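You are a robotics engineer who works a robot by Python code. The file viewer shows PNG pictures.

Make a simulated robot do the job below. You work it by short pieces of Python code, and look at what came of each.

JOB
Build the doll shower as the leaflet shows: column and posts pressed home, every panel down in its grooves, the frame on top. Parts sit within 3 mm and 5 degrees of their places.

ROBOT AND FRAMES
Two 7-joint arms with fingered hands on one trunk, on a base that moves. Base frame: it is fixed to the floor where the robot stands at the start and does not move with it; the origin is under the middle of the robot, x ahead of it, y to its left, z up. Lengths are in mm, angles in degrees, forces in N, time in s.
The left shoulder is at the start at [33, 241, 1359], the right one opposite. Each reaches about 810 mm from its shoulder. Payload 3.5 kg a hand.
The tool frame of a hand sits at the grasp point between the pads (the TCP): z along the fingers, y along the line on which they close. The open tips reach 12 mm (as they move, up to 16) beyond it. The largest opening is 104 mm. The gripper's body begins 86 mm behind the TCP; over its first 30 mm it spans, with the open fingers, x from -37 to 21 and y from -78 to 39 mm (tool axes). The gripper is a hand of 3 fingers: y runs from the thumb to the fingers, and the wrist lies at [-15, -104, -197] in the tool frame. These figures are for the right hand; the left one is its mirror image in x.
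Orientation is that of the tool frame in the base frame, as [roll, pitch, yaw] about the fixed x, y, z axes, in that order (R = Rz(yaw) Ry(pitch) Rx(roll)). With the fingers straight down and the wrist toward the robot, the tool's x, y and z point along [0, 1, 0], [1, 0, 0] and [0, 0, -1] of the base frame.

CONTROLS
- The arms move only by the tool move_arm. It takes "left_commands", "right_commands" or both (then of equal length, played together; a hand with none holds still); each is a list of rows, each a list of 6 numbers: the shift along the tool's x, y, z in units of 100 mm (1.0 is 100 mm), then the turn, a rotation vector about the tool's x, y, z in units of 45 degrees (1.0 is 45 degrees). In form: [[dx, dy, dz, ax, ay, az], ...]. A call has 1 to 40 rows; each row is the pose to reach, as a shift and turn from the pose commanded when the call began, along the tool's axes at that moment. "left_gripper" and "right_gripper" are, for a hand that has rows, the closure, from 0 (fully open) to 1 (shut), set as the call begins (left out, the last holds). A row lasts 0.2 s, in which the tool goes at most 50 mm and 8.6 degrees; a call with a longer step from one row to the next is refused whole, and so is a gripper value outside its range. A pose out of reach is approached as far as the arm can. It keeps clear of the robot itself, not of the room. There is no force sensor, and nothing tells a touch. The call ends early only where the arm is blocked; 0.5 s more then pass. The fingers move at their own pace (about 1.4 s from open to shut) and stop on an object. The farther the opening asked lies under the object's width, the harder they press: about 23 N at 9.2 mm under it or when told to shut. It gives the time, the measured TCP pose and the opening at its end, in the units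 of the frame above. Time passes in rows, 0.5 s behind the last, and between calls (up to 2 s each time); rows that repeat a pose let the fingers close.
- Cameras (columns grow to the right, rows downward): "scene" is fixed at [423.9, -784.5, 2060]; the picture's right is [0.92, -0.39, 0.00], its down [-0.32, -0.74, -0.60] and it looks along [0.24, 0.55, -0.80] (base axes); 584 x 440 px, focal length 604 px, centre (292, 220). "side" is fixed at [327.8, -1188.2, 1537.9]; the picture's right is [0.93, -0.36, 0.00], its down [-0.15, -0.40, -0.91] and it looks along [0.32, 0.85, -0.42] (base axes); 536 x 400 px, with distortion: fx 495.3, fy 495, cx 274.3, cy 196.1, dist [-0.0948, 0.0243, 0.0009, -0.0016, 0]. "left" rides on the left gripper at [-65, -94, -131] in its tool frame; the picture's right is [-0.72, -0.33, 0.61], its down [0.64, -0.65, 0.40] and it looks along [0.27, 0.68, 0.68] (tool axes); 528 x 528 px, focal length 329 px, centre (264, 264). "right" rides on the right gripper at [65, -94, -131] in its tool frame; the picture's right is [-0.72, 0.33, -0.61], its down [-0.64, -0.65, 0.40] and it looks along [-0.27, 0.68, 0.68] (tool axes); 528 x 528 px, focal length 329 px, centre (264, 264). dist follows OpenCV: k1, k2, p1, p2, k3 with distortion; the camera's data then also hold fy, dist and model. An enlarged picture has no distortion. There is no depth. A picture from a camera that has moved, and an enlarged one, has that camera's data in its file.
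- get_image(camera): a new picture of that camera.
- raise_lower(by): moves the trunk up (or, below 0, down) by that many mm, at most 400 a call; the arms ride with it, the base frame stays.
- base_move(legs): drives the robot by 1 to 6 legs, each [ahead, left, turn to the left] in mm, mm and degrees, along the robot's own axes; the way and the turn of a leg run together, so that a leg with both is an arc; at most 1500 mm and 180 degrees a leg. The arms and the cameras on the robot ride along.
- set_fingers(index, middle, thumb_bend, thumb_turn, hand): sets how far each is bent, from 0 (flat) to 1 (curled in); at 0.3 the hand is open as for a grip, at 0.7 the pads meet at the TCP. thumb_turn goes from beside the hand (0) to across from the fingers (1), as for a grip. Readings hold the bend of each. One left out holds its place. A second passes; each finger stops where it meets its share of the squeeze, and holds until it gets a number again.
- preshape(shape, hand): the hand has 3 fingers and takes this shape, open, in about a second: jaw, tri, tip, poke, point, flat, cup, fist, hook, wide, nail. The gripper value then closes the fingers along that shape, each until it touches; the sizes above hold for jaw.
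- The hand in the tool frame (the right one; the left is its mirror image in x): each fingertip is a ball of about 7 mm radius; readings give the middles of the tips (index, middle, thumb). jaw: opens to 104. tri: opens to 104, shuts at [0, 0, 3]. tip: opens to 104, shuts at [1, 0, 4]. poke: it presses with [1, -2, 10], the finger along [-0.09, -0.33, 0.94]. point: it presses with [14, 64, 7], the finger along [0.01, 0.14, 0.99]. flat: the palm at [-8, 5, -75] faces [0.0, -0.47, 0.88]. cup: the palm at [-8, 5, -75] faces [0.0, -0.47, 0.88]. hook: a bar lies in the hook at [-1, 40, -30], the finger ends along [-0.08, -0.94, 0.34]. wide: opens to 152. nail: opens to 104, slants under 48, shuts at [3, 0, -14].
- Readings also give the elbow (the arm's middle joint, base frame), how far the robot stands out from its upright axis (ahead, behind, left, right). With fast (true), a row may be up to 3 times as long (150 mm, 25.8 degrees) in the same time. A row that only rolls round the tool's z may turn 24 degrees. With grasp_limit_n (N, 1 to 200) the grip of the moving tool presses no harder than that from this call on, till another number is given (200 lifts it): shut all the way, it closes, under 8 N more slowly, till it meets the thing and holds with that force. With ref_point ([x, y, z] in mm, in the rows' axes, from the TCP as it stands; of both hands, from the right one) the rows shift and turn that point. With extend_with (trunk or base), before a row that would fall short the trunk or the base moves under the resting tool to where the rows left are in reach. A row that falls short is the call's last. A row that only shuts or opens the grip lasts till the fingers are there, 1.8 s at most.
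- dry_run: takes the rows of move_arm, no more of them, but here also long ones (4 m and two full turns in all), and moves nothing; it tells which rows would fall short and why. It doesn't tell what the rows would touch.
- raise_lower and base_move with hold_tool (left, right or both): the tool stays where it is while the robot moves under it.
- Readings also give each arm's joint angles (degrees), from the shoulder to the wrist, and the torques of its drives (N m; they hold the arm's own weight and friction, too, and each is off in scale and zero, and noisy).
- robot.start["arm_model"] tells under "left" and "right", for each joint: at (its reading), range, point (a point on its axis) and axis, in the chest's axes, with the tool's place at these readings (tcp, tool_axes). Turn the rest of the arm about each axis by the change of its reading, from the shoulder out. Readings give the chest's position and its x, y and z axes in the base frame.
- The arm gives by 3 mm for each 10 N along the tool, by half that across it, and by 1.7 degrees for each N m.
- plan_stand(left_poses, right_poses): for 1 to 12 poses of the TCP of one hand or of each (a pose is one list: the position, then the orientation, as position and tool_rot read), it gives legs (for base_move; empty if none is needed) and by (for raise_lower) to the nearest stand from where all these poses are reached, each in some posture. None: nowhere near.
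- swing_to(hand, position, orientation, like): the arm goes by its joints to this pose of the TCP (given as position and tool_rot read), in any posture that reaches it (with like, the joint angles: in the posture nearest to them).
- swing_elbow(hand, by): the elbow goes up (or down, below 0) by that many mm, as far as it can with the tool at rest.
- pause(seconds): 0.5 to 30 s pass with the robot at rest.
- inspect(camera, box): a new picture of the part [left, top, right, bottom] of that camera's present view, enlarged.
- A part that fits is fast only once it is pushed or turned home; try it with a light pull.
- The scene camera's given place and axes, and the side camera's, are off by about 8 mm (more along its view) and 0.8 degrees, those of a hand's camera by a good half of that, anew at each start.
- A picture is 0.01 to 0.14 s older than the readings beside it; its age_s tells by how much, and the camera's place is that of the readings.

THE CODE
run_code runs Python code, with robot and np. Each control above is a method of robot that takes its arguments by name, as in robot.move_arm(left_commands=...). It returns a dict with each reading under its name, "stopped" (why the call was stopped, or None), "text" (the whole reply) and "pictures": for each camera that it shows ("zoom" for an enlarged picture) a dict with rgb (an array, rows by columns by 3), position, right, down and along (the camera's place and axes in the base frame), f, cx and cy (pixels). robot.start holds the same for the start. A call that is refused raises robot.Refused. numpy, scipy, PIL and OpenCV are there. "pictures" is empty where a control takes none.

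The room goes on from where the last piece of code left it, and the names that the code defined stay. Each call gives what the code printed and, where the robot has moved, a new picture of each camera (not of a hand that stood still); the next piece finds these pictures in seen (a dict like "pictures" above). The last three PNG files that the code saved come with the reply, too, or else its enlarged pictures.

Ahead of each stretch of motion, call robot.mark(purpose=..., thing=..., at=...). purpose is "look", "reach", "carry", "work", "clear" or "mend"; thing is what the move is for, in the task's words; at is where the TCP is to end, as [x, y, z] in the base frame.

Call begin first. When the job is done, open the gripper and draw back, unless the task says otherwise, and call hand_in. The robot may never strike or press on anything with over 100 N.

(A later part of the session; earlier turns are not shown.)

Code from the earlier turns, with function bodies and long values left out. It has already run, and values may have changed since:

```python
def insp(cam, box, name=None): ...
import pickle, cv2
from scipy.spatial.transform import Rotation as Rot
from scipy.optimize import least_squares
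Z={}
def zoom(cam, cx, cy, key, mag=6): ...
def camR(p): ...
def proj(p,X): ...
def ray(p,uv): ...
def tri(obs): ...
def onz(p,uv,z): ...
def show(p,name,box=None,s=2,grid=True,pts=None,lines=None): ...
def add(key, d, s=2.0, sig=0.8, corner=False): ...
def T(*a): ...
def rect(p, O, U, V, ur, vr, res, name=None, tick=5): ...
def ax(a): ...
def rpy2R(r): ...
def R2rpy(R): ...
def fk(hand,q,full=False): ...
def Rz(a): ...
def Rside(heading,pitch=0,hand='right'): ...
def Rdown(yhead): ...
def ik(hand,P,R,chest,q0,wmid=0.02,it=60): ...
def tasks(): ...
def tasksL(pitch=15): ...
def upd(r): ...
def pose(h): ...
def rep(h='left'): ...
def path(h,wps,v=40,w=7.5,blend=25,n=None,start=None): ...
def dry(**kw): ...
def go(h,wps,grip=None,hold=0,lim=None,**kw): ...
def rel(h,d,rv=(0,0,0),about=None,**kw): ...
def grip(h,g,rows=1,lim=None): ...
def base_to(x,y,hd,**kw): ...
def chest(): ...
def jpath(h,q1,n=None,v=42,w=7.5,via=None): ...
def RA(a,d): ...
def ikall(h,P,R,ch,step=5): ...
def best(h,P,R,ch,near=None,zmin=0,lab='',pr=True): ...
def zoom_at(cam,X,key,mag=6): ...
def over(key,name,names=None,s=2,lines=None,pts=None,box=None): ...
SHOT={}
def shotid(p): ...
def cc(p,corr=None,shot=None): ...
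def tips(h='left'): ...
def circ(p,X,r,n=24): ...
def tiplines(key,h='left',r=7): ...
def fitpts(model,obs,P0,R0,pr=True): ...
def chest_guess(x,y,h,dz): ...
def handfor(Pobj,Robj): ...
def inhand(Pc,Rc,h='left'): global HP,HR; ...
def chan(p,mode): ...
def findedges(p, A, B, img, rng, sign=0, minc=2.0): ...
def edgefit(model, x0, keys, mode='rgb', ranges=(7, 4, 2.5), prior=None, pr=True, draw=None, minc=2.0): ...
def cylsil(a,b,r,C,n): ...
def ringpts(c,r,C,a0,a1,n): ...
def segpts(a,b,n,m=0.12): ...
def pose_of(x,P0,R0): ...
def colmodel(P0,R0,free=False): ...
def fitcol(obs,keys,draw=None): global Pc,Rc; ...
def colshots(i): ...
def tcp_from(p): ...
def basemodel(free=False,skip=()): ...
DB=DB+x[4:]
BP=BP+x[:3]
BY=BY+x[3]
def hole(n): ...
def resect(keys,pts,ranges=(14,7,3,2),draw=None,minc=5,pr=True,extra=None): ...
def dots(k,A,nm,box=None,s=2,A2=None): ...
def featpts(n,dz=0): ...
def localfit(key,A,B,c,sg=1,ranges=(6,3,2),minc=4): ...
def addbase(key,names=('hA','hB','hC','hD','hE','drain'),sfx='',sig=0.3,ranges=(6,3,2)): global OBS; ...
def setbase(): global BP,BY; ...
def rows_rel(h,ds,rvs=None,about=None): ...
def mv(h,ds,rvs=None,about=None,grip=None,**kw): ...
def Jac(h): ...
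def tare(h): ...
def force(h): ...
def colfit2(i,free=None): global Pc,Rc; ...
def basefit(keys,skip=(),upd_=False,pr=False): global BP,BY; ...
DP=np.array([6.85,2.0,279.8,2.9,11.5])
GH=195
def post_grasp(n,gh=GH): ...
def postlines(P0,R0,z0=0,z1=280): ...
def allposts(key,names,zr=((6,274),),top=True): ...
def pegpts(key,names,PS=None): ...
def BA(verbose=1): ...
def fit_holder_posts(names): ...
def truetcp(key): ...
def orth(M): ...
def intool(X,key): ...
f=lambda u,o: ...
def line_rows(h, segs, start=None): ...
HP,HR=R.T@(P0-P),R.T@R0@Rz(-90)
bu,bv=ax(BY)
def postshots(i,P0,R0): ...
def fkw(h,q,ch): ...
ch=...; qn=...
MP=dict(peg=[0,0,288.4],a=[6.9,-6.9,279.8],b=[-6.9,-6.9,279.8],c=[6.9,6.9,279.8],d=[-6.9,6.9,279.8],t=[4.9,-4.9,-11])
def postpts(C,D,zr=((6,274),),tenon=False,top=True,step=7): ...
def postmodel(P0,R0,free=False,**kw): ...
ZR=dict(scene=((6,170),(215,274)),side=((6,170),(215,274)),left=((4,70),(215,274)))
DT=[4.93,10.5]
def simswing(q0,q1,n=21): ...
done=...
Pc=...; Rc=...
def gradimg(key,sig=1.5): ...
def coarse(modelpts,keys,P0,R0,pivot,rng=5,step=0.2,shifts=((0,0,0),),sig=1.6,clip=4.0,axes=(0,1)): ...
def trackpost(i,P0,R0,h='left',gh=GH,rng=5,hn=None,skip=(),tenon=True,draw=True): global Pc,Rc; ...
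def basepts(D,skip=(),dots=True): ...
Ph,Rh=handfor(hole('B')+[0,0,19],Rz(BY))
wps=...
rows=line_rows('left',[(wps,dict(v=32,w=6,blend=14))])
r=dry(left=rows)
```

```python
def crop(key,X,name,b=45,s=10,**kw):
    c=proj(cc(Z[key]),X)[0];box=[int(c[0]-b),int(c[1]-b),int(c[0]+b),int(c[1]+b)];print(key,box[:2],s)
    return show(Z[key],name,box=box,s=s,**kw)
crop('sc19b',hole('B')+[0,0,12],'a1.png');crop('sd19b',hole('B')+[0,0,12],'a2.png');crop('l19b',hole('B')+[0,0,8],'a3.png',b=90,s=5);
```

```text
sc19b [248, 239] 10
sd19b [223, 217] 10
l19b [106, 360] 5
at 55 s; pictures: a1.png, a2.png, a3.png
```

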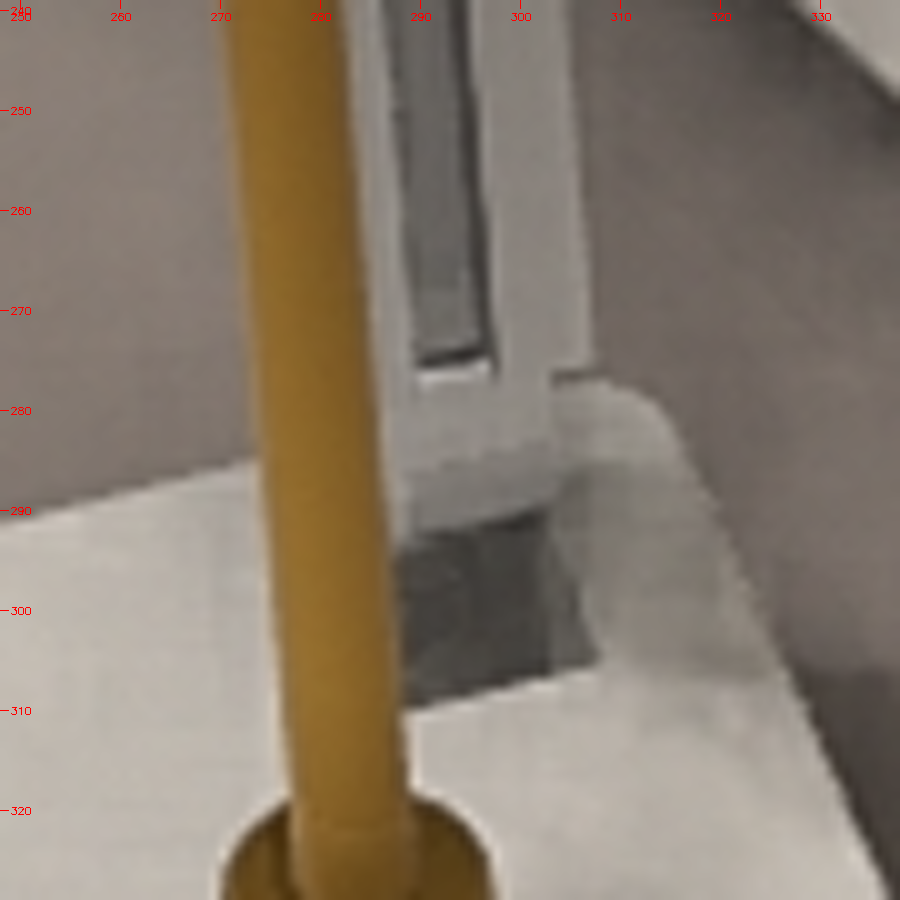

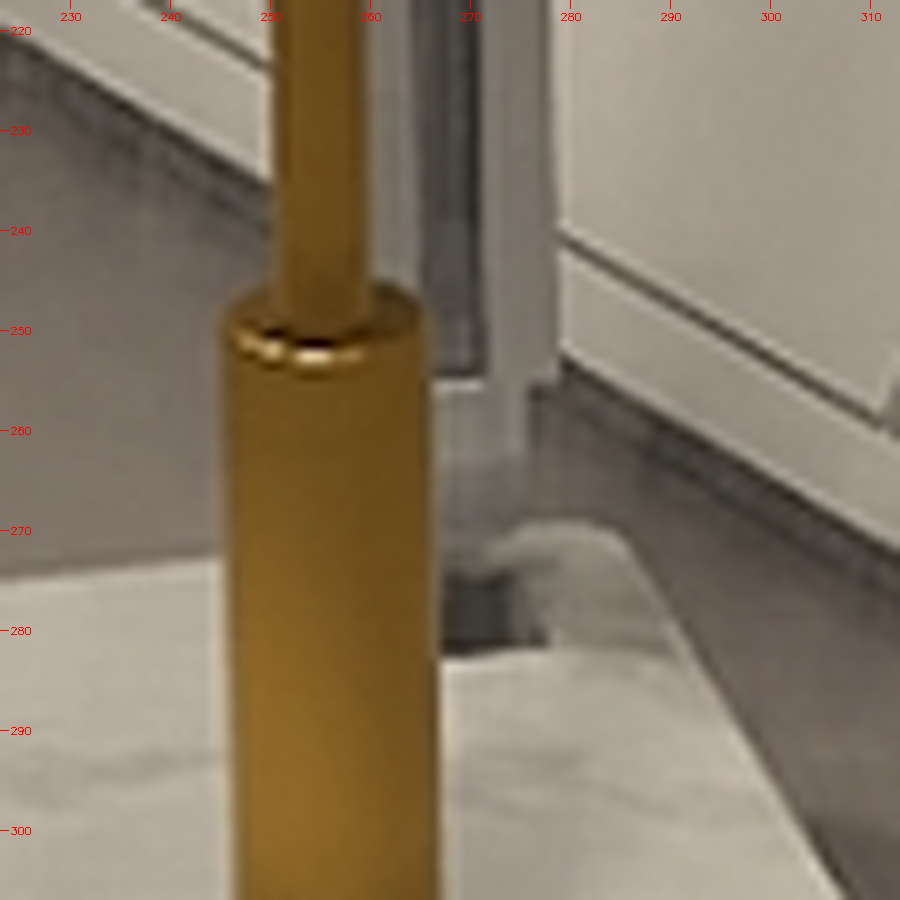

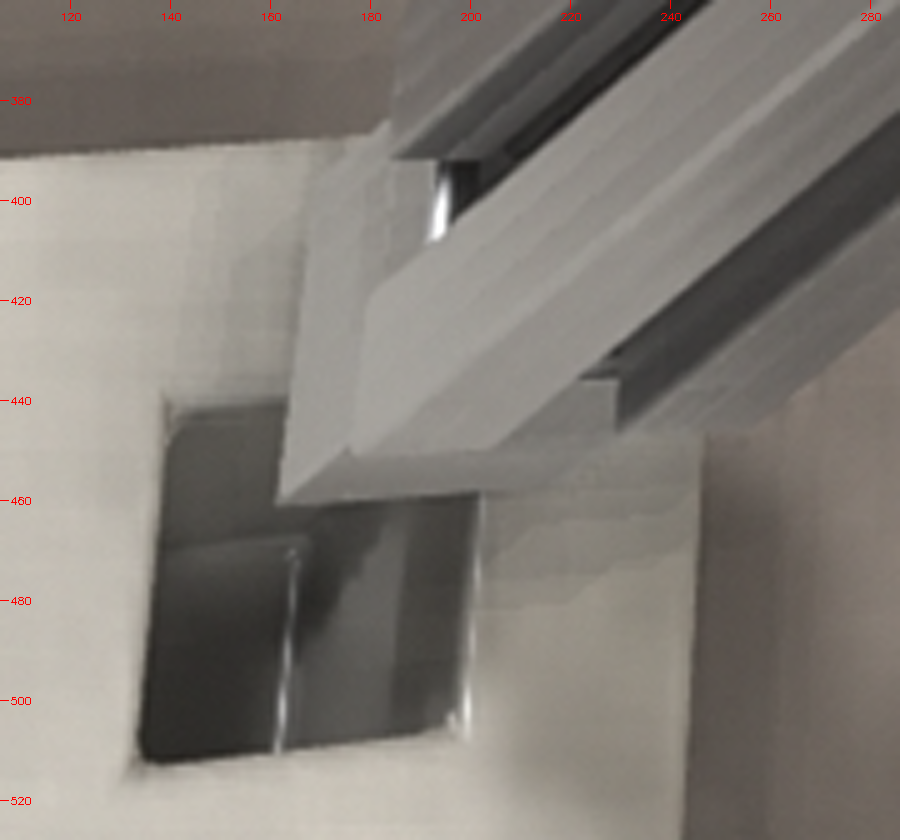

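```python
def rob(r,c): return np.sign(r)*c*np.sqrt(np.log1p((r/c)**2))
def resect(keys,pts,ranges=(14,7,3,2),draw=None,minc=5,pr=True,sig=0.25):
    sid=shotid(Z[keys[0]]);x=SHOT.get(sid,np.zeros(6)).copy()
    IM={k:chan(Z[k],'rgb') for k in keys};A,B,sg=pts
    for rng in ranges:
        D={}
        for k in keys:
            p=cc(Z[k],shot={sid:x});ok,q,n=findedges(p,A,B,IM[k],rng,sg,minc)
            D[k]=(ok,q,n,np.linalg.norm(A-p['position'],axis=1)/p['f'])
        def res(y,sp=False):
            r={k:(((proj(cc(Z[k],shot={sid:y}),A)-D[k][1])*D[k][2]).sum(1)*D[k][3])[D[k][0]] for k in keys}
            if sp: return r
            return np.r_[rob(np.concatenate(list(r.values()))/sig,0.8 if rng<5 else 3),y[:3]/0.8,y[3:]/0.13]
        x=least_squares(res,x,max_nfev=30).x
    SHOT[sid]=x
    if pr:
        for k,r in res(x,True).items():
            if len(r): print('  resect',k,'n',len(r),'med|r| %.2f'%np.median(np.abs(r)),'inl %.2f'%np.mean(np.abs(r)<0.25),x)
    if draw:
        for k,nm in draw.items(): dots(k,A,nm)
def goldmask(p):
    im=p['rgb'].astype(np.float32);m=((im[...,0]-im[...,2])/(im.sum(2)+30)>0.24).astype(np.uint8)
    return cv2.dilate(m,np.ones((7,7),np.uint8))>0
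def edgefit(model,x0,keys,mode='rgb',ranges=(7,4,2.5),prior=None,pr=True,draw=None,minc=2.0,mask=None):
    x=np.array(x0,float);P={k:cc(Z[k]) for k in keys};IM={k:chan(Z[k],mode) for k in keys}
    MK={k:mask(Z[k]) for k in keys} if mask else None
    for rng in ranges:
        D={}
        for k in keys:
            A,B,sg=model(x,k,P[k]);ok,q,n=findedges(P[k],A,B,IM[k],rng,sg,minc)
            if MK:
                H,W=MK[k].shape;ok&=~MK[k][np.clip(q[:,1].astype(int),0,H-1),np.clip(q[:,0].astype(int),0,W-1)]
            D[k]=(ok,q,n,np.linalg.norm(A-P[k]['position'],axis=1)/P[k]['f'])
        def res(y,sp=False):
            r={k:(((proj(P[k],model(y,k,P[k])[0])-D[k][1])*D[k][2]).sum(1)*D[k][3])[D[k][0]] for k in keys}
            if sp: return r
            return np.r_[rob(np.concatenate(list(r.values()))/0.2,0.8 if rng<5 else 2.5),prior(y) if prior else []]
        x=least_squares(res,x,max_nfev=30).x
    if pr:
        for k,r in res(x,True).items():
            if len(r): print('  ',k,'n',len(r),'of',len(D[k][0]),'med|r| %.2f'%np.median(np.abs(r)),'inl %.2f'%np.mean(np.abs(r)<0.3))
    if draw:
        for k,nm in draw.items(): dots(k,model(x,k,P[k])[0],nm)
    return x
def postpts(C,D,zr=((6,274),),tenon=False,top=True,step=7,near=False):
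    h,g,Ln=D[:3];L=[];tw,tl=(D[5:7] if len(D)>5 else DT)
    cs=np.array([(-1,-1),(1,-1),(1,1),(-1,1)])*7.;d=-C[:2]
    ang=[np.arctan2(d[0]*(c-C[:2])[1]-d[1]*(c-C[:2])[0],d@(c-C[:2])) for c in cs]
    sil=np.sign(cs[np.argmin(ang)]),np.sign(cs[np.argmax(ang)])
    faces=[n for n in (np.array([1,0]),np.array([-1,0]),np.array([0,1]),np.array([0,-1])) if n@C[:2]>7+0.35*np.linalg.norm(C[:2])]
    for a,b in zr:
        n=max(2,int((b-a)/step))
        for c in sil: L.append(segpts([*(c*h),a],[*(c*h),b],n,0))
        for f in faces:
            t=np.array([-f[1],f[0]])
            for s in(-1,1): L.append(segpts([*(f*7+s*t*g),a],[*(f*7+s*t*g),b],n,0))
    if tenon:
        for c in sil: L.append(segpts([*(c*tw),-7],[*(c*tw),-10],3,0))
        for n in faces:
            t=np.array([-n[1],n[0]])
            L.append(segpts([*(n*tw-t*4),-tl],[*(n*tw+t*4),-tl],6,0))
    if top:
        for n in faces:
            t=np.array([-n[1],n[0]])
            for s in(-1,1): L.append(segpts([*(n*h+s*t*3),Ln],[*(n*h+s*t*6),Ln],3,0))
    return np.concatenate([l[0] for l in L]),np.concatenate([l[1] for l in L])
DP[1]=2.05
resect(['l19b'],basemodel(skip='E')(np.zeros(4),0,0))
MP.update(s_pm=[7,-7,0],t_pm=[4.93,-4.93,-10.5],t_mm=[-4.93,-4.93,-10.5],g_mp=[-7,2,0],g_pm=[2,-7,0],s_mm=[-7,-7,0],g_mm=[-7,-2,0],g_m2=[-2,-7,0],s_mp=[-7,7,0])
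two=lambda d:{k:(2*v[0],2*v[1]) for k,v in d.items()}
Pc,Rc=fitpts(MP,dict(sc19=dict(peg=(550,216),b=(529,280),a=(594,265)),sd19=dict(peg=(522,209)),sc19b=two(dict(s_pm=(307.5,276),t_pm=(304.2,288.5))),sd19b=two(dict(s_pm=(279.3,255.2))),l19b=two(dict(t_mm=(161.4,461),g_mp=(184.6,391.6),g_pm=(229.4,446.4),s_mm=(176.4,450.4),g_mm=(179.6,419.4),g_m2=(204,449.4),s_mp=(185.4,373.6)))),Pc,Rc)
def report(hn): print('tip-hole',Rz(-BY)@(Pc+Rc@[0,0,-DT[1]]-hole(hn)),'rpy',R2rpy(Rz(-BY)@Rc))
report('B')
def refine(i,hn,tenon=True):
    global Pc,Rc
    x=edgefit(postmodel(Pc,Rc,tenon=tenon,zr=ZR),np.zeros(6),[f'sc{i}',f'sd{i}',f'sc{i}b',f'sd{i}b',f'l{i}b'],ranges=(3,2),prior=lambda y:np.r_[y[:3]/0.6,y[3:]/1],mask=goldmask);Pc,Rc=pose_of(x,Pc,Rc)
    report(hn);inhand(Pc,Rc)
    for k,nm in((f'sc{i}b','a1.png'),(f'sd{i}b','a2.png'),(f'l{i}b','a3.png')):
        c=proj(cc(Z[k]),Pc)[0];b=55 if k[0]=='s' else 130
        dots(k,postmodel(Pc,Rc,tenon=tenon,zr=ZR)(np.zeros(6),0,cc(Z[k]))[0],nm,A2=basemodel()(np.zeros(4),0,0)[0],box=[c[0]-b,c[1]-b,c[0]+b,c[1]+b*0.8],s=7 if k[0]=='s' else 3)
refine(19,'B')
```

```text
resect l19b n 16 med|r| 0.10 inl 0.94 [ 0.37 -0.02  0.56  0.04  0.07 -0.02]
res mm [-0.   0.7  0.4 -0.2 -0.1 -0.1 -0.2 -0.5  0.8  0.   0.5  0.3  0.6 -0.5 -0.  -0.2 -0.7  0.  -0.2  0.3 -0.3  0.4 -0.2 -0.3  0.3  0.  -0.  -3.3]
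tip-hole [0.47 4.8  7.39] rpy [ 1.92 -0.64 -0.22]
   sc19 n 65 of 142 med|r| 0.05 inl 1.00
   sd19 n 58 of 142 med|r| 0.08 inl 0.86
   sc19b n 66 of 142 med|r| 0.05 inl 1.00
   sd19b n 65 of 142 med|r| 0.09 inl 0.91
   l19b n 52 of 132 med|r| 0.11 inl 0.87
tip-hole [-0.22  4.44  7.87] rpy [ 2.04 -0.49 -0.87]
in tool [191.17   1.13  20.08] [-0.99 -0.04 -0.09] [-0.09 -0.06  0.99]
  tip in part [  1.65  12.24 196.71] 12.4
  tip in part [  0.24  13.38 180.51] 13.4
  tip in part [  1.54  -8.9  191.68] 9.0
at 55 s; pictures: a1.png, a2.png, a3.png
```

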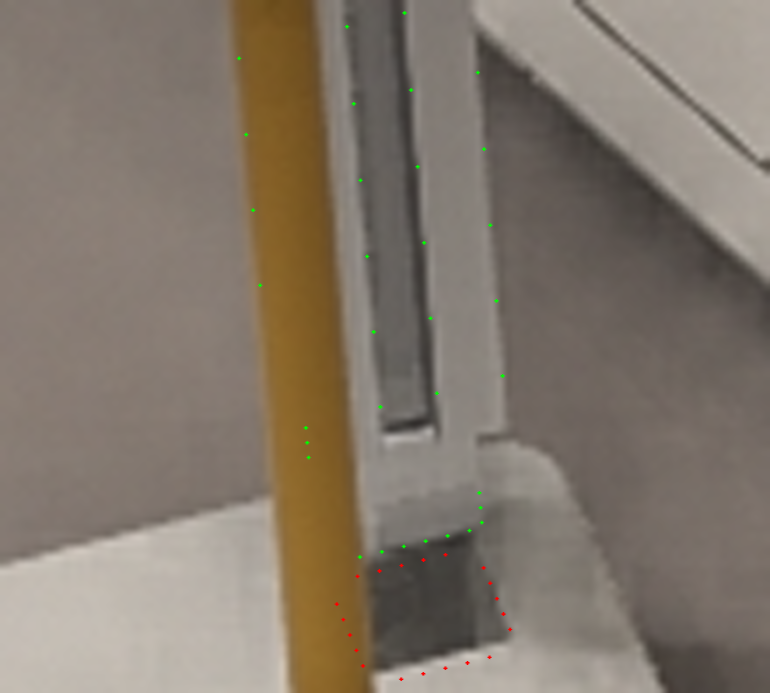

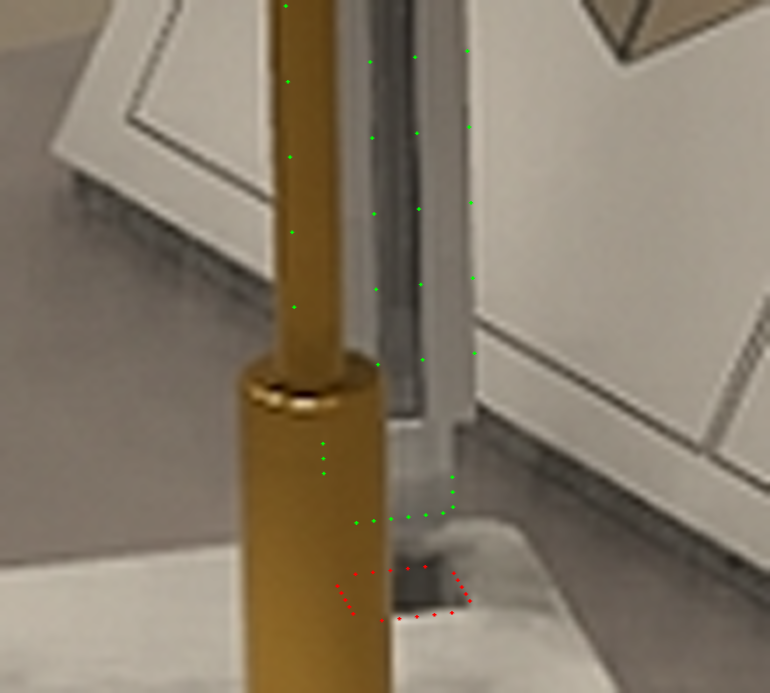

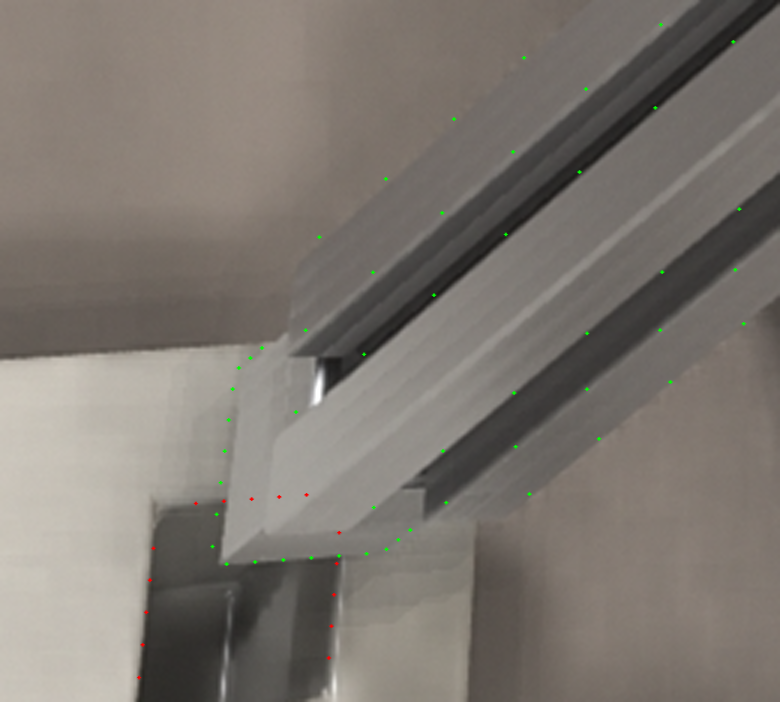

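```python
zoom_at('scene',BP,'sc19c',6);zoom_at('side',BP,'sd19c',6)
for k in('sc_base','sc8b','sc12b','sc19b','sc19c','sd_base','sd12b','sd19b','sd19c'):
    out=[]
    for n in('hA','hB','hC','hD','drain'):
        A,B,c=featpts(n,0.65 if n=='drain' else 0);uv,q=localfit(k,A,B,c)
        if uv is not None and q>0.55: out.append((n,(uv-proj(cc(Z[k]),c)[0]).round(2).tolist()))
    print(k,round(Z[k]['f'],1),Z[k]['cx'],Z[k]['cy'],out)
print(basefit(['sc19c','sd19c'],'EB',pr=True))
dots('sc19c',basemodel()(np.zeros(4),0,0)[0],'a1.png');
```

```text
sc_base 3594.0 595.2 594.6 [('hA', [-0.05, -0.24]), ('hB', [-0.21, -0.12]), ('hC', [0.02, 0.31]), ('hD', [0.23, 0.16]), ('drain', [0.14, 0.09])]
sc8b 3602.0 512.5 664.0 [('hA', [0.06, -0.21]), ('hC', [-0.05, 0.26]), ('hD', [0.22, 0.1]), ('drain', [0.07, 0.07])]
sc12b 3639.1 517.8 650.5 [('hA', [0.02, 0.07]), ('hC', [0.31, 0.14]), ('hD', [0.78, 0.52]), ('drain', [0.18, 0.12])]
sc19b 3602.0 512.5 812.9 [('hA', [-0.36, -0.12]), ('hB', [-0.73, -1.75]), ('drain', [0.64, -0.66])]
sc19c 3639.1 602.1 614.4 [('hA', [-0.49, -0.0]), ('hB', [-0.98, -1.72]), ('hC', [1.24, -1.45]), ('hD', [2.19, 0.12]), ('drain', [0.61, -0.54])]
sd_base 2942.5 519.9 204.4 [('hA', [0.04, -0.41]), ('hB', [-0.08, -0.1]), ('hD', [0.08, 0.07]), ('drain', [0.23, 0.05])]
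sd12b 2942.5 460.4 251.9 [('hA', [0.1, -0.25]), ('hD', [0.41, 0.09]), ('drain', [0.27, -0.05])]
sd19b 2915.4 446.9 360.9 [('hA', [-0.29, -0.07]), ('drain', [0.65, 0.01])]
sd19c 2961.1 530.6 228.5 [('hA', [-0.38, -0.33]), ('hB', [-0.08, -1.08]), ('hD', [1.86, -0.07]), ('drain', [0.7, -0.35])]
   sc19c n 108 of 108 med|r| 0.11 inl 1.00
   sd19c n 96 of 108 med|r| 0.14 inl 0.89
base shift [0.35 0.06 0.25 0.44]
[0.35 0.06 0.25 0.44]
at 55 s; pictures: a1.png
```

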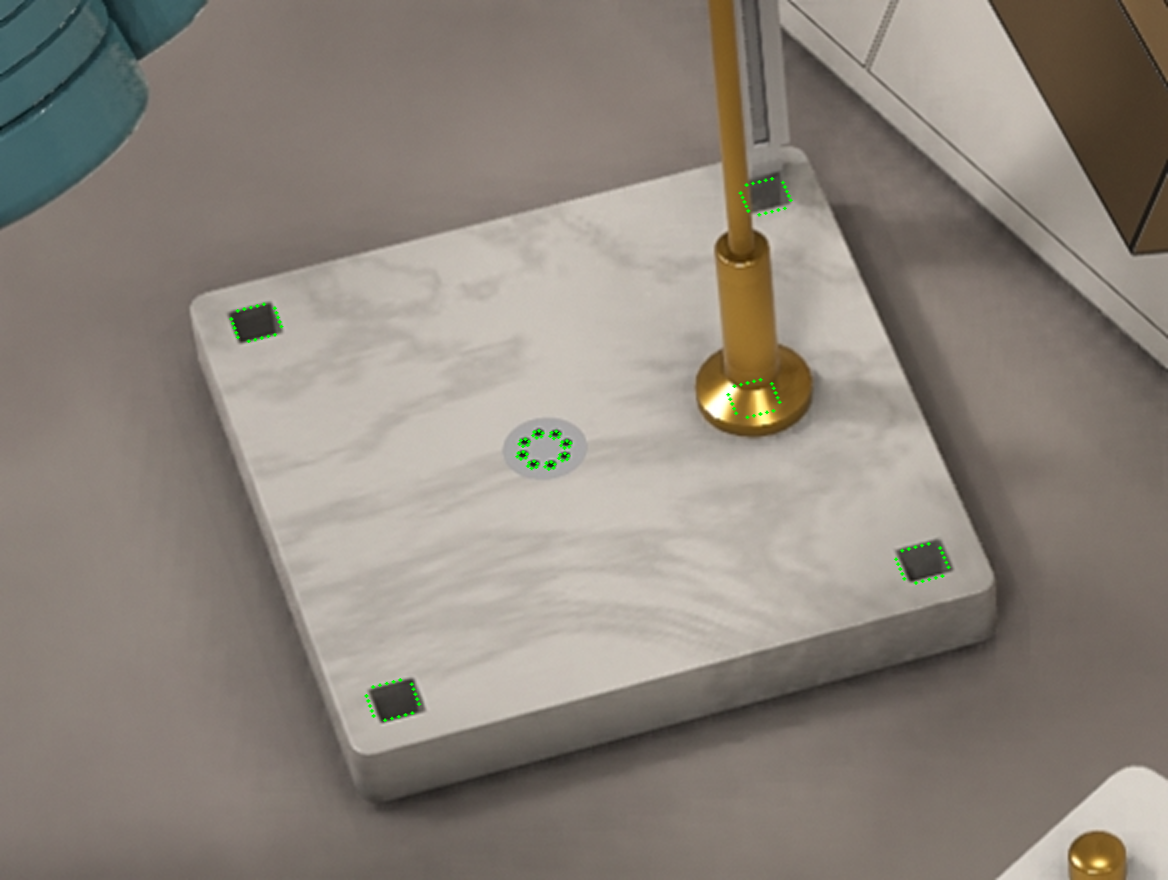

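```python
def basefit(keys,skip=(),upd_=True,pr=False):
    global BP,BY,bu,bv
    x=edgefit(basemodel(skip=skip),np.zeros(4),keys,ranges=(6,3,2),minc=4,pr=pr,prior=lambda y:[y[2]/0.001],mask=goldmask);print('base shift',x)
    if upd_: BP=BP+[x[0],x[1],0];BY=BY+x[3];bu,bv=ax(BY)
    return x
basefit(['sc19c','sd19c'],'EB',pr=True)
SHOT.pop(shotid(Z['l19b']),None);resect(['l19b'],basemodel(skip='E')(np.zeros(4),0,0),sig=0.15)
refine(19,'B');refine(19,'B')
m=postmodel(Pc,Rc,True,tenon=True,zr=ZR)
x=edgefit(m,np.zeros(8),['sc19','sd19','sc19b','sd19b','l19b'],ranges=(4,2.5,2),mask=goldmask,prior=lambda y:np.r_[y[:3]/0.6,y[3:6]/1,y[6]/0.1,y[7]/0.5]);print(x)
```

```text
sc19c n 108 of 108 med|r| 0.12 inl 1.00
   sd19c n 95 of 108 med|r| 0.15 inl 0.87
base shift [0.42 0.32 0.   0.43]
  resect l19b n 16 med|r| 0.05 inl 0.88 [ 0.24 -0.31  0.89  0.1   0.07  0.01]
   sc19 n 65 of 142 med|r| 0.05 inl 1.00
   sd19 n 58 of 142 med|r| 0.08 inl 0.86
   sc19b n 67 of 142 med|r| 0.05 inl 1.00
   sd19b n 65 of 142 med|r| 0.10 inl 0.92
   l19b n 28 of 132 med|r| 0.09 inl 1.00
tip-hole [0.02 4.08 7.47] rpy [ 2.04 -0.48 -1.45]
in tool [191.56   1.61  20.25] [-0.99 -0.04 -0.09] [-0.09 -0.07  0.99]
  tip in part [  1.5   11.78 197.13] 11.9
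  tip in part [  0.09  12.91 180.93] 12.9
  tip in part [  1.45  -9.37 192.1 ] 9.5
   sc19 n 65 of 142 med|r| 0.05 inl 1.00
   sd19 n 59 of 142 med|r| 0.08 inl 0.88
   sc19b n 67 of 142 med|r| 0.05 inl 1.00
   sd19b n 63 of 142 med|r| 0.10 inl 0.94
   l19b n 52 of 132 med|r| 0.14 inl 0.85
tip-hole [0.18 4.56 7.06] rpy [ 2.04 -0.48 -1.62]
in tool [191.96   2.08  20.46] [-0.99 -0.04 -0.09] [-0.09 -0.07  0.99]
  tip in part [  1.35  11.3  197.57] 11.4
  tip in part [ -0.06  12.42 181.37] 12.4
  tip in part [  1.36  -9.85 192.53] 9.9
   sc19 n 65 of 142 med|r| 0.05 inl 1.00
   sd19 n 60 of 142 med|r| 0.08 inl 0.97
   sc19b n 67 of 142 med|r| 0.04 inl 0.99
   sd19b n 64 of 142 med|r| 0.10 inl 0.92
   l19b n 52 of 132 med|r| 0.11 inl 0.90
[ 0.03  0.08 -0.8  -0.17  0.05 -0.05 -0.09 -0.59]
at 55 s; pictures: a1.png, a2.png, a3.png
```

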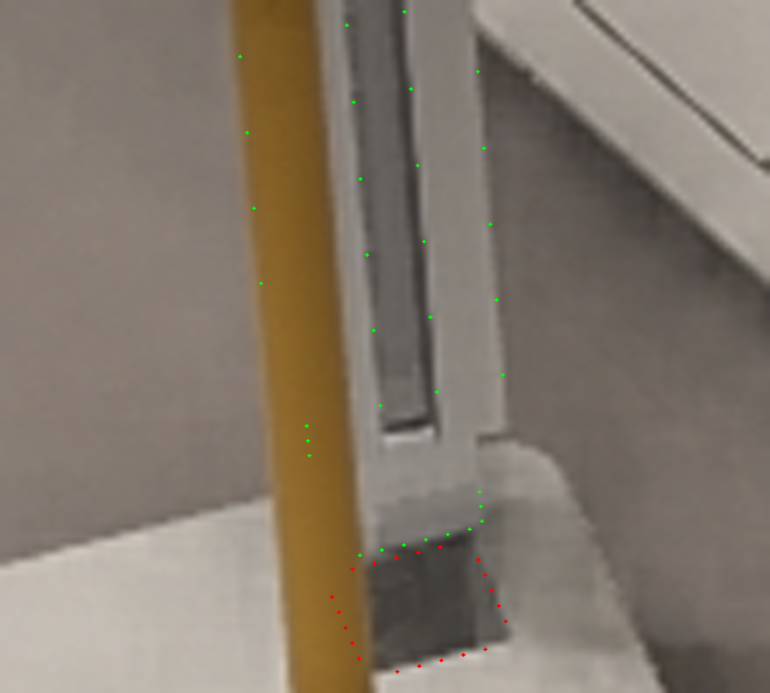

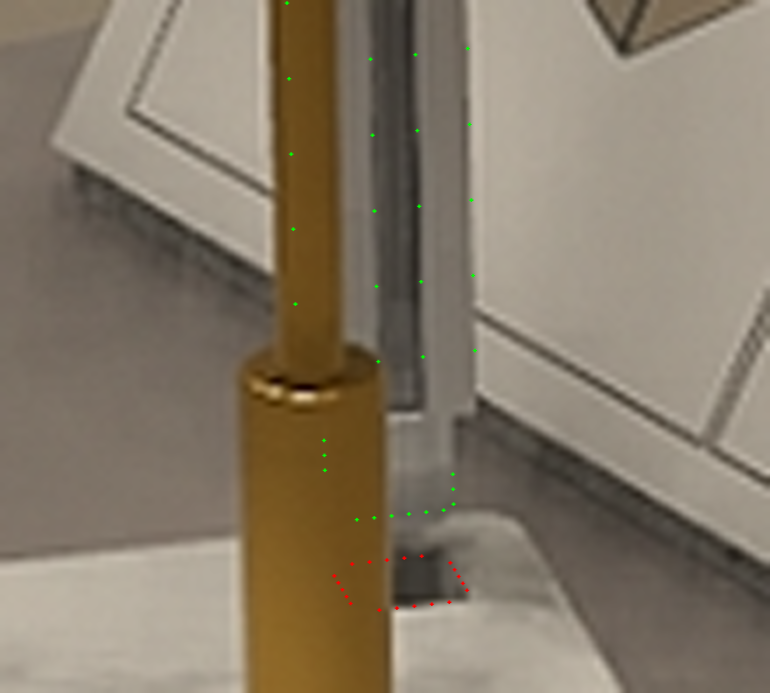

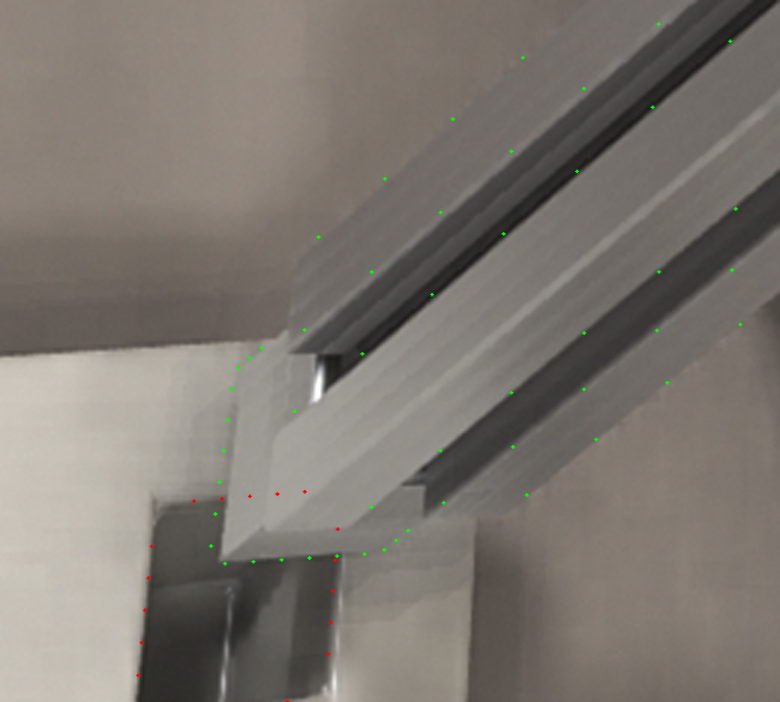

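```python
DT=[4.88,10.0]
def align_rows(h,tipw,Rpart,target,Rtarget,n=5,zlast=True):
    rv=np.degrees(Rot.from_matrix(Rtarget@Rpart.T).as_rotvec());d=np.array(target)-tipw
    s=np.linspace(0,1,n+1)[1:];s=s*s*(3-2*s)
    return [d*a for a in s],[rv*a for a in s],d,rv
def hover(hn,z,n=5,rot=1.0):
    global Pc,Rc
    tip=Pc+Rc@[0,0,-DT[1]]
    Rt=Rot.from_rotvec(Rot.from_matrix(Rz(BY)@Rc.T).as_rotvec()*rot).as_matrix()@Rc
    ds,rvs,d,rv=align_rows('left',tip,Rc,hole(hn)+[0,0,z],Rt,n)
    print('move',d,rv);mv('left',ds,rvs,about=tip)
    Rc=Rt;Pc=tip+d+Rc@[0,0,DT[1]]
def measure(i,hn,skip='E',tenon=True,rng=(6,3,2)):
    global Pc,Rc
    postshots(i,Pc,Rc);zoom_at('scene',BP,f'sc{i}c',6);zoom_at('side',BP,f'sd{i}c',6)
    basefit([f'sc{i}c',f'sd{i}c'],skip+hn)
    resect([f'l{i}b',f'l{i}c'],basemodel(skip=skip)(np.zeros(4),0,0),sig=0.2)
    x=edgefit(postmodel(Pc,Rc,tenon=False,zr=ZR),np.zeros(6),[f'sc{i}',f'sd{i}',f'sc{i}b',f'sd{i}b',f'l{i}b'],ranges=rng,prior=lambda y:np.r_[y[:3]/1.5,y[3:]/1],mask=goldmask,pr=False);Pc,Rc=pose_of(x,Pc,Rc)
    refine(i,hn,tenon)
Pc=Pc+[0,0,-0.7]
robot.mark(purpose='carry',thing='post',at=(pose('left')[0]-[0,0,17]).round(0).tolist())
hover('B',1.8);rep();measure(20,'B')
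```

```text
move [-0.48 -4.52 -5.06] [-1.99  0.65  1.62]
t 56.4 left [806.8, 441.7, 1007.6] [-161.9, 84.3, -162.3] w 5.4 
  q [3.4, 40.3, 13.2, 116.6, -19.1, -52.3, 144.6] tq [6.14, 8.68, 4.9, 3.7, -1.11, 0.66, 0.01] elbow [346.6, 358.7, 928.8] 
  tips [[-5.2, 6.2, 3.9], [11.0, 8.0, 4.1], [0.7, -14.7, 3.0]] base [258.5, -81.6, -0.5] chest [319.2, -81.9, 1159.6] [0.1672, -0.001, 0.9859]
base shift [ 0. -0.  0.  0.]
  resect l20b n 11 med|r| 0.06 inl 0.91 [ 0.88  0.29  0.43 -0.01  0.13 -0.07]
  resect l20c n 11 med|r| 0.07 inl 0.82 [ 0.88  0.29  0.43 -0.01  0.13 -0.07]
   sc20 n 59 of 142 med|r| 0.10 inl 1.00
   sd20 n 60 of 142 med|r| 0.11 inl 0.90
   sc20b n 64 of 142 med|r| 0.11 inl 0.97
   sd20b n 62 of 142 med|r| 0.27 inl 0.65
   l20b n 41 of 132 med|r| 0.09 inl 0.90
tip-hole [-1.28 -1.95  1.78] rpy [-0.56  0.19  0.08]
in tool [194.34   0.03  22.03] [-1.   -0.02 -0.09] [-0.09 -0.06  0.99]
  tip in part [ -0.62  10.43 200.19] 10.5
  tip in part [ -1.97  11.81 184.  ] 12.0
  tip in part [ -0.75 -10.63 194.84] 10.7
at 56 s; pictures: scene, left, side, a1.png, a2.png, a3.png
```

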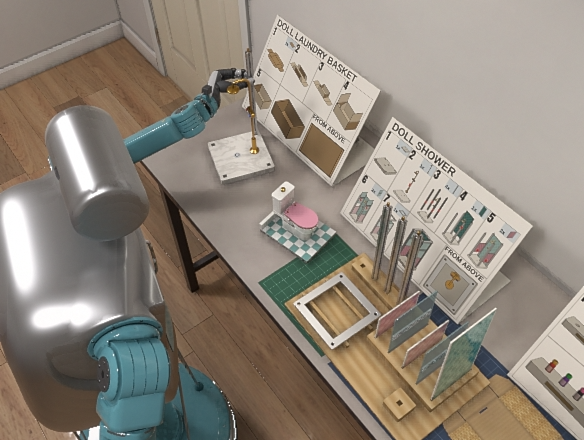

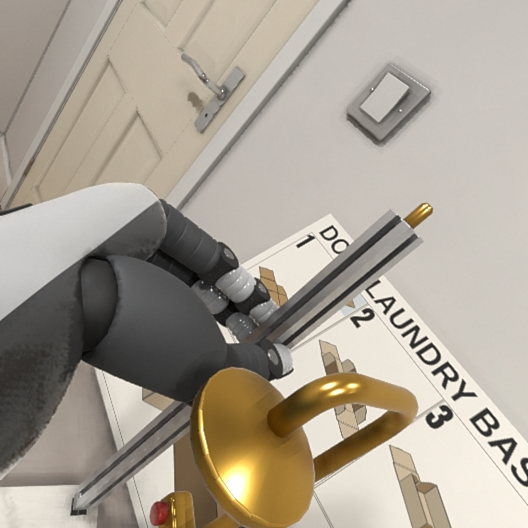

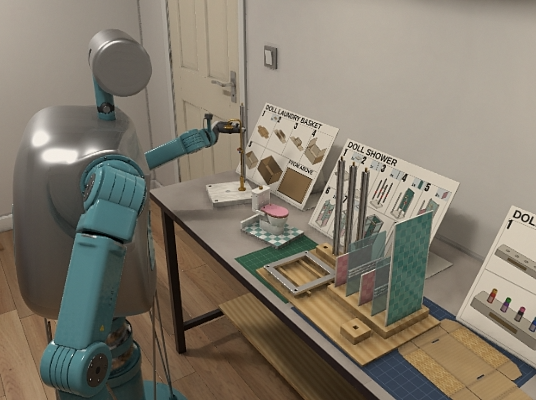

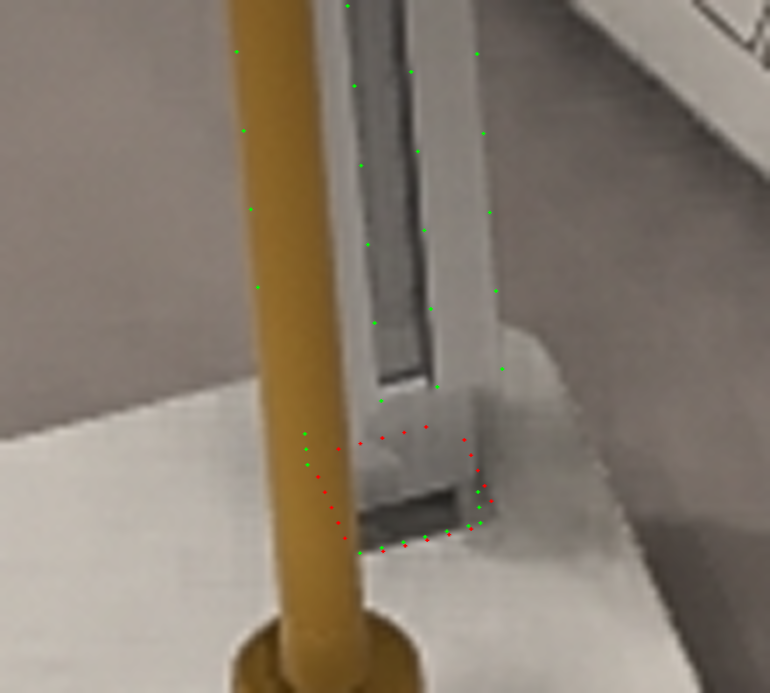

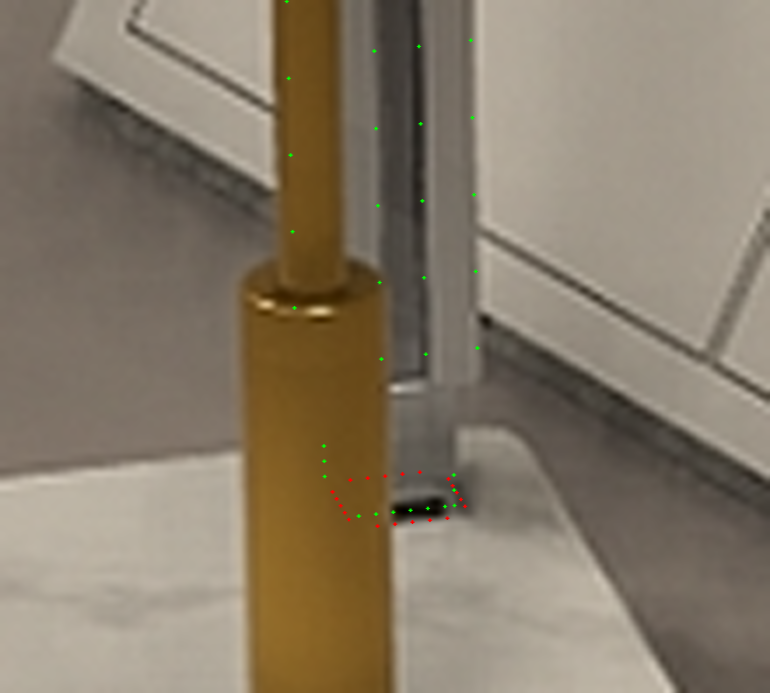

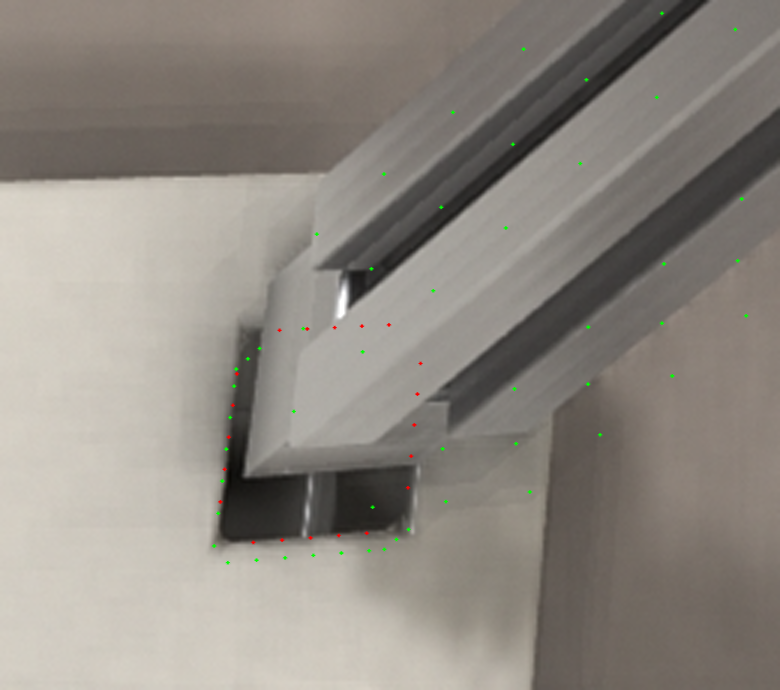

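```python
def outline(C,hs=77.8,n=26):
    L=[];c=Rz(-BY)@(C-BP)
    for f in (np.array([1,0]),np.array([-1,0]),np.array([0,1]),np.array([0,-1])):
        if f@c[:2]<70:
            t=np.array([-f[1],f[0]]);L.append(segpts([*(f*hs-t*72),-0.2],[*(f*hs+t*72),-0.2],n,0))
    R=Rz(BY);return np.concatenate([l[0] for l in L])@R.T+BP,np.concatenate([l[1] for l in L])@R.T+BP,-1
for k in('l19b','l19c','l8b','sc19c','sd19c'):
    p=cc(Z[k]);x=edgefit(lambda x,k,p:(*outline(p['position'],77.8+x[0])[:2],-np.ones(len(outline(p['position'])[0]))),[0],[k],ranges=(6,3,2),pr=True,minc=4);print(k,77.8+x)
HS=77.9
def base_all(key,skip):
    A,B,s=basemodel(skip=skip)(np.zeros(4),0,0);A2,B2,_=outline(cc(Z[key])['position'],HS)
    return np.r_[A,A2],np.r_[B,B2],np.r_[s,-np.ones(len(A2))]
def relcam(key):
    p=cc(Z[key]);R=camR(p);return R@(Pc-p['position']),R@Rc
def fromcam(key,rc):
    p=cc(Z[key]);R=camR(p);return p['position']+R.T@rc[0],R.T@rc[1]
# redo the earlier, good fit to get the post in camera axes
Pc,Rc=hole('B')+Rz(BY)@[0.2,4.6,6.8],Rz(BY)@rpy2R([2.0,-0.45,-1.6]);Pc=Pc+Rc@[0,0,10]
refine(19,'B');RC=relcam('l19b')
SHOT.pop(shotid(Z['l20b']),None);resect(['l20b','l20c'],base_all('l20b','E'),sig=0.2)
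Pc,Rc=fromcam('l20b',RC);report('B');refine(20,'B')
```

```text
l19b n 8 of 104 med|r| 0.03 inl 1.00
l19b [77.92]
   l19c n 12 of 104 med|r| 0.08 inl 0.92
l19c [77.89]
   l8b n 7 of 78 med|r| 0.04 inl 1.00
l8b [77.13]
   sc19c n 49 of 52 med|r| 0.15 inl 0.76
sc19c [77.89]
   sd19c n 40 of 52 med|r| 0.29 inl 0.50
sd19c [77.95]
   sc19 n 65 of 142 med|r| 0.05 inl 1.00
   sd19 n 60 of 142 med|r| 0.09 inl 0.98
   sc19b n 67 of 142 med|r| 0.04 inl 0.99
   sd19b n 64 of 142 med|r| 0.10 inl 0.92
   l19b n 53 of 132 med|r| 0.12 inl 0.87
tip-hole [0.21 4.62 6.82] rpy [ 1.89 -0.45 -1.73]
in tool [188.99   5.92  23.29] [-0.99 -0.06 -0.11] [-0.1  -0.09  0.99]
  tip in part [ -0.03  12.62 194.74] 12.6
  tip in part [ -1.6   13.25 178.53] 13.3
  tip in part [  0.45  -8.65 190.3 ] 8.7
  resect l20b n 18 med|r| 0.05 inl 1.00 [ 0.71  0.53  0.83 -0.03  0.13 -0.05]
  resect l20c n 24 med|r| 0.06 inl 0.88 [ 0.71  0.53  0.83 -0.03  0.13 -0.05]
tip-hole [-0.62  1.64  1.37] rpy [ 0.06  0.11 -0.43]
   sc20 n 61 of 142 med|r| 0.08 inl 1.00
   sd20 n 60 of 142 med|r| 0.13 inl 0.90
   sc20b n 65 of 142 med|r| 0.12 inl 0.98
   sd20b n 61 of 142 med|r| 0.24 inl 0.77
   l20b n 62 of 132 med|r| 0.13 inl 0.90
tip-hole [-0.25  2.28  1.76] rpy [ 0.23 -0.01  0.01]
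in tool [194.13   4.05  23.28] [-0.99 -0.03 -0.09] [-0.09 -0.06  0.99]
  tip in part [ -0.94   9.09 200.07] 9.1
  tip in part [ -2.36  10.24 183.87] 10.5
  tip in part [ -1.07 -12.05 195.01] 12.1
at 56 s; pictures: a1.png, a2.png, a3.png
```

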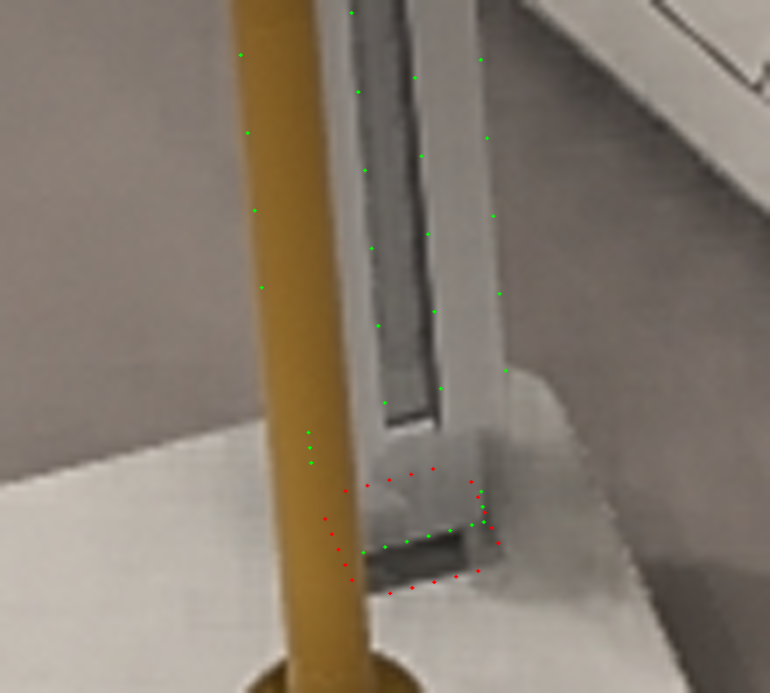

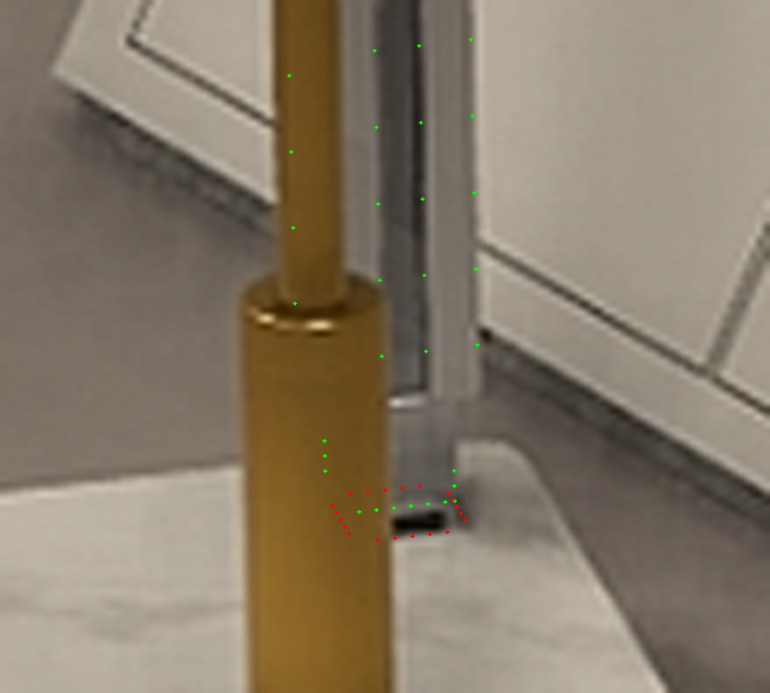

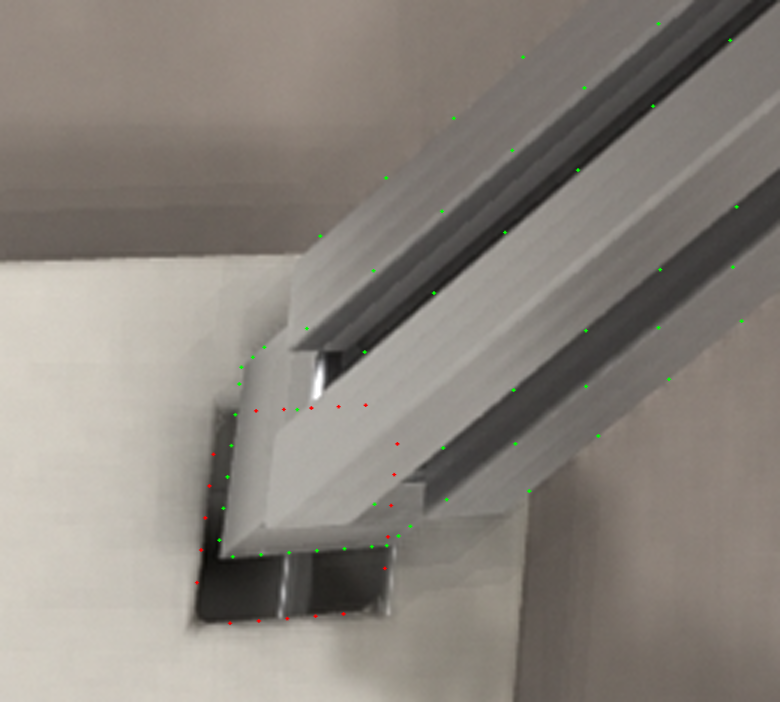

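```python
RC=relcam('l20b')
def measure(i,hn,skip='E',tenon=True,resect_=True):
    global Pc,Rc,RC
    postshots(i,Pc,Rc);zoom_at('scene',BP,f'sc{i}c',6);zoom_at('side',BP,f'sd{i}c',6)
    basefit([f'sc{i}c',f'sd{i}c'],skip+hn)
    resect([f'l{i}b',f'l{i}c'],base_all(f'l{i}b',skip),sig=0.2)
    Pc,Rc=fromcam(f'l{i}b',RC);report(hn)
    m=postmodel(Pc,Rc,tenon=False,zr=ZR,step=3)
    Pc,Rc=coarse(m,[f'l{i}b',f'sc{i}b',f'sd{i}b'],Pc,Rc,Pc+Rc@[0,0,GH],rng=1.0,step=0.05,sig=1.2,clip=5)
    x=edgefit(postmodel(Pc,Rc,tenon=False,zr=ZR),np.zeros(6),[f'sc{i}',f'sd{i}',f'sc{i}b',f'sd{i}b',f'l{i}b'],ranges=(4,2.5),prior=lambda y:np.r_[y[:3]/1.0,y[3:]/1],mask=goldmask,pr=False);Pc,Rc=pose_of(x,Pc,Rc)
    refine(i,hn,tenon);RC=relcam(f'l{i}b')
d=Rz(BY)@np.array([-0.05,-2.4,-0.3])
mv('left',[d*0.4,d*0.8,d,d]);rep();tare('left');Pc=Pc+d
measure(21,'B')
```

```text
t 57.3 left [809.0, 439.5, 1008.1] [-161.9, 84.3, -162.3] w 5.4 
  q [3.6, 40.1, 12.9, 116.8, -19.3, -52.5, 144.5] tq [5.93, 8.75, 4.97, 3.78, -1.0, 0.61, -0.01] elbow [346.2, 357.2, 927.7] 
  tips [[-5.2, 6.2, 3.9], [11.0, 8.0, 4.1], [0.7, -14.7, 3.0]] base [258.5, -81.6, -0.5] chest [319.2, -81.9, 1159.6] [0.1672, -0.001, 0.9859]
base shift [ 0.  0.  0. -0.]
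  resect l21b n 17 med|r| 0.03 inl 0.94 [ 0.69 -0.67  0.99  0.08  0.19  0.06]
  resect l21c n 21 med|r| 0.07 inl 0.90 [ 0.69 -0.67  0.99  0.08  0.19  0.06]
tip-hole [0.33 0.61 2.1 ] rpy [ 0.46 -0.08  0.03]
  coarse [-0.9  0.4  0. ] [0 0 0]
   sc21 n 58 of 142 med|r| 0.06 inl 0.97
   sd21 n 58 of 142 med|r| 0.19 inl 0.72
   sc21b n 72 of 142 med|r| 0.13 inl 0.96
   sd21b n 62 of 142 med|r| 0.25 inl 0.71
   l21b n 46 of 132 med|r| 0.13 inl 0.93
tip-hole [ 0.09 -2.03  1.58] rpy [-0.36  0.02  0.21]
in tool [195.06   2.05  21.22] [-1.   -0.02 -0.09] [-0.09 -0.06  0.99]
  tip in part [  0.97   9.16 200.84] 9.2
  tip in part [ -0.43  10.49 184.66] 10.5
  tip in part [  0.78 -11.92 195.57] 11.9
at 57 s; pictures: scene, side, a1.png, a2.png, a3.png
```

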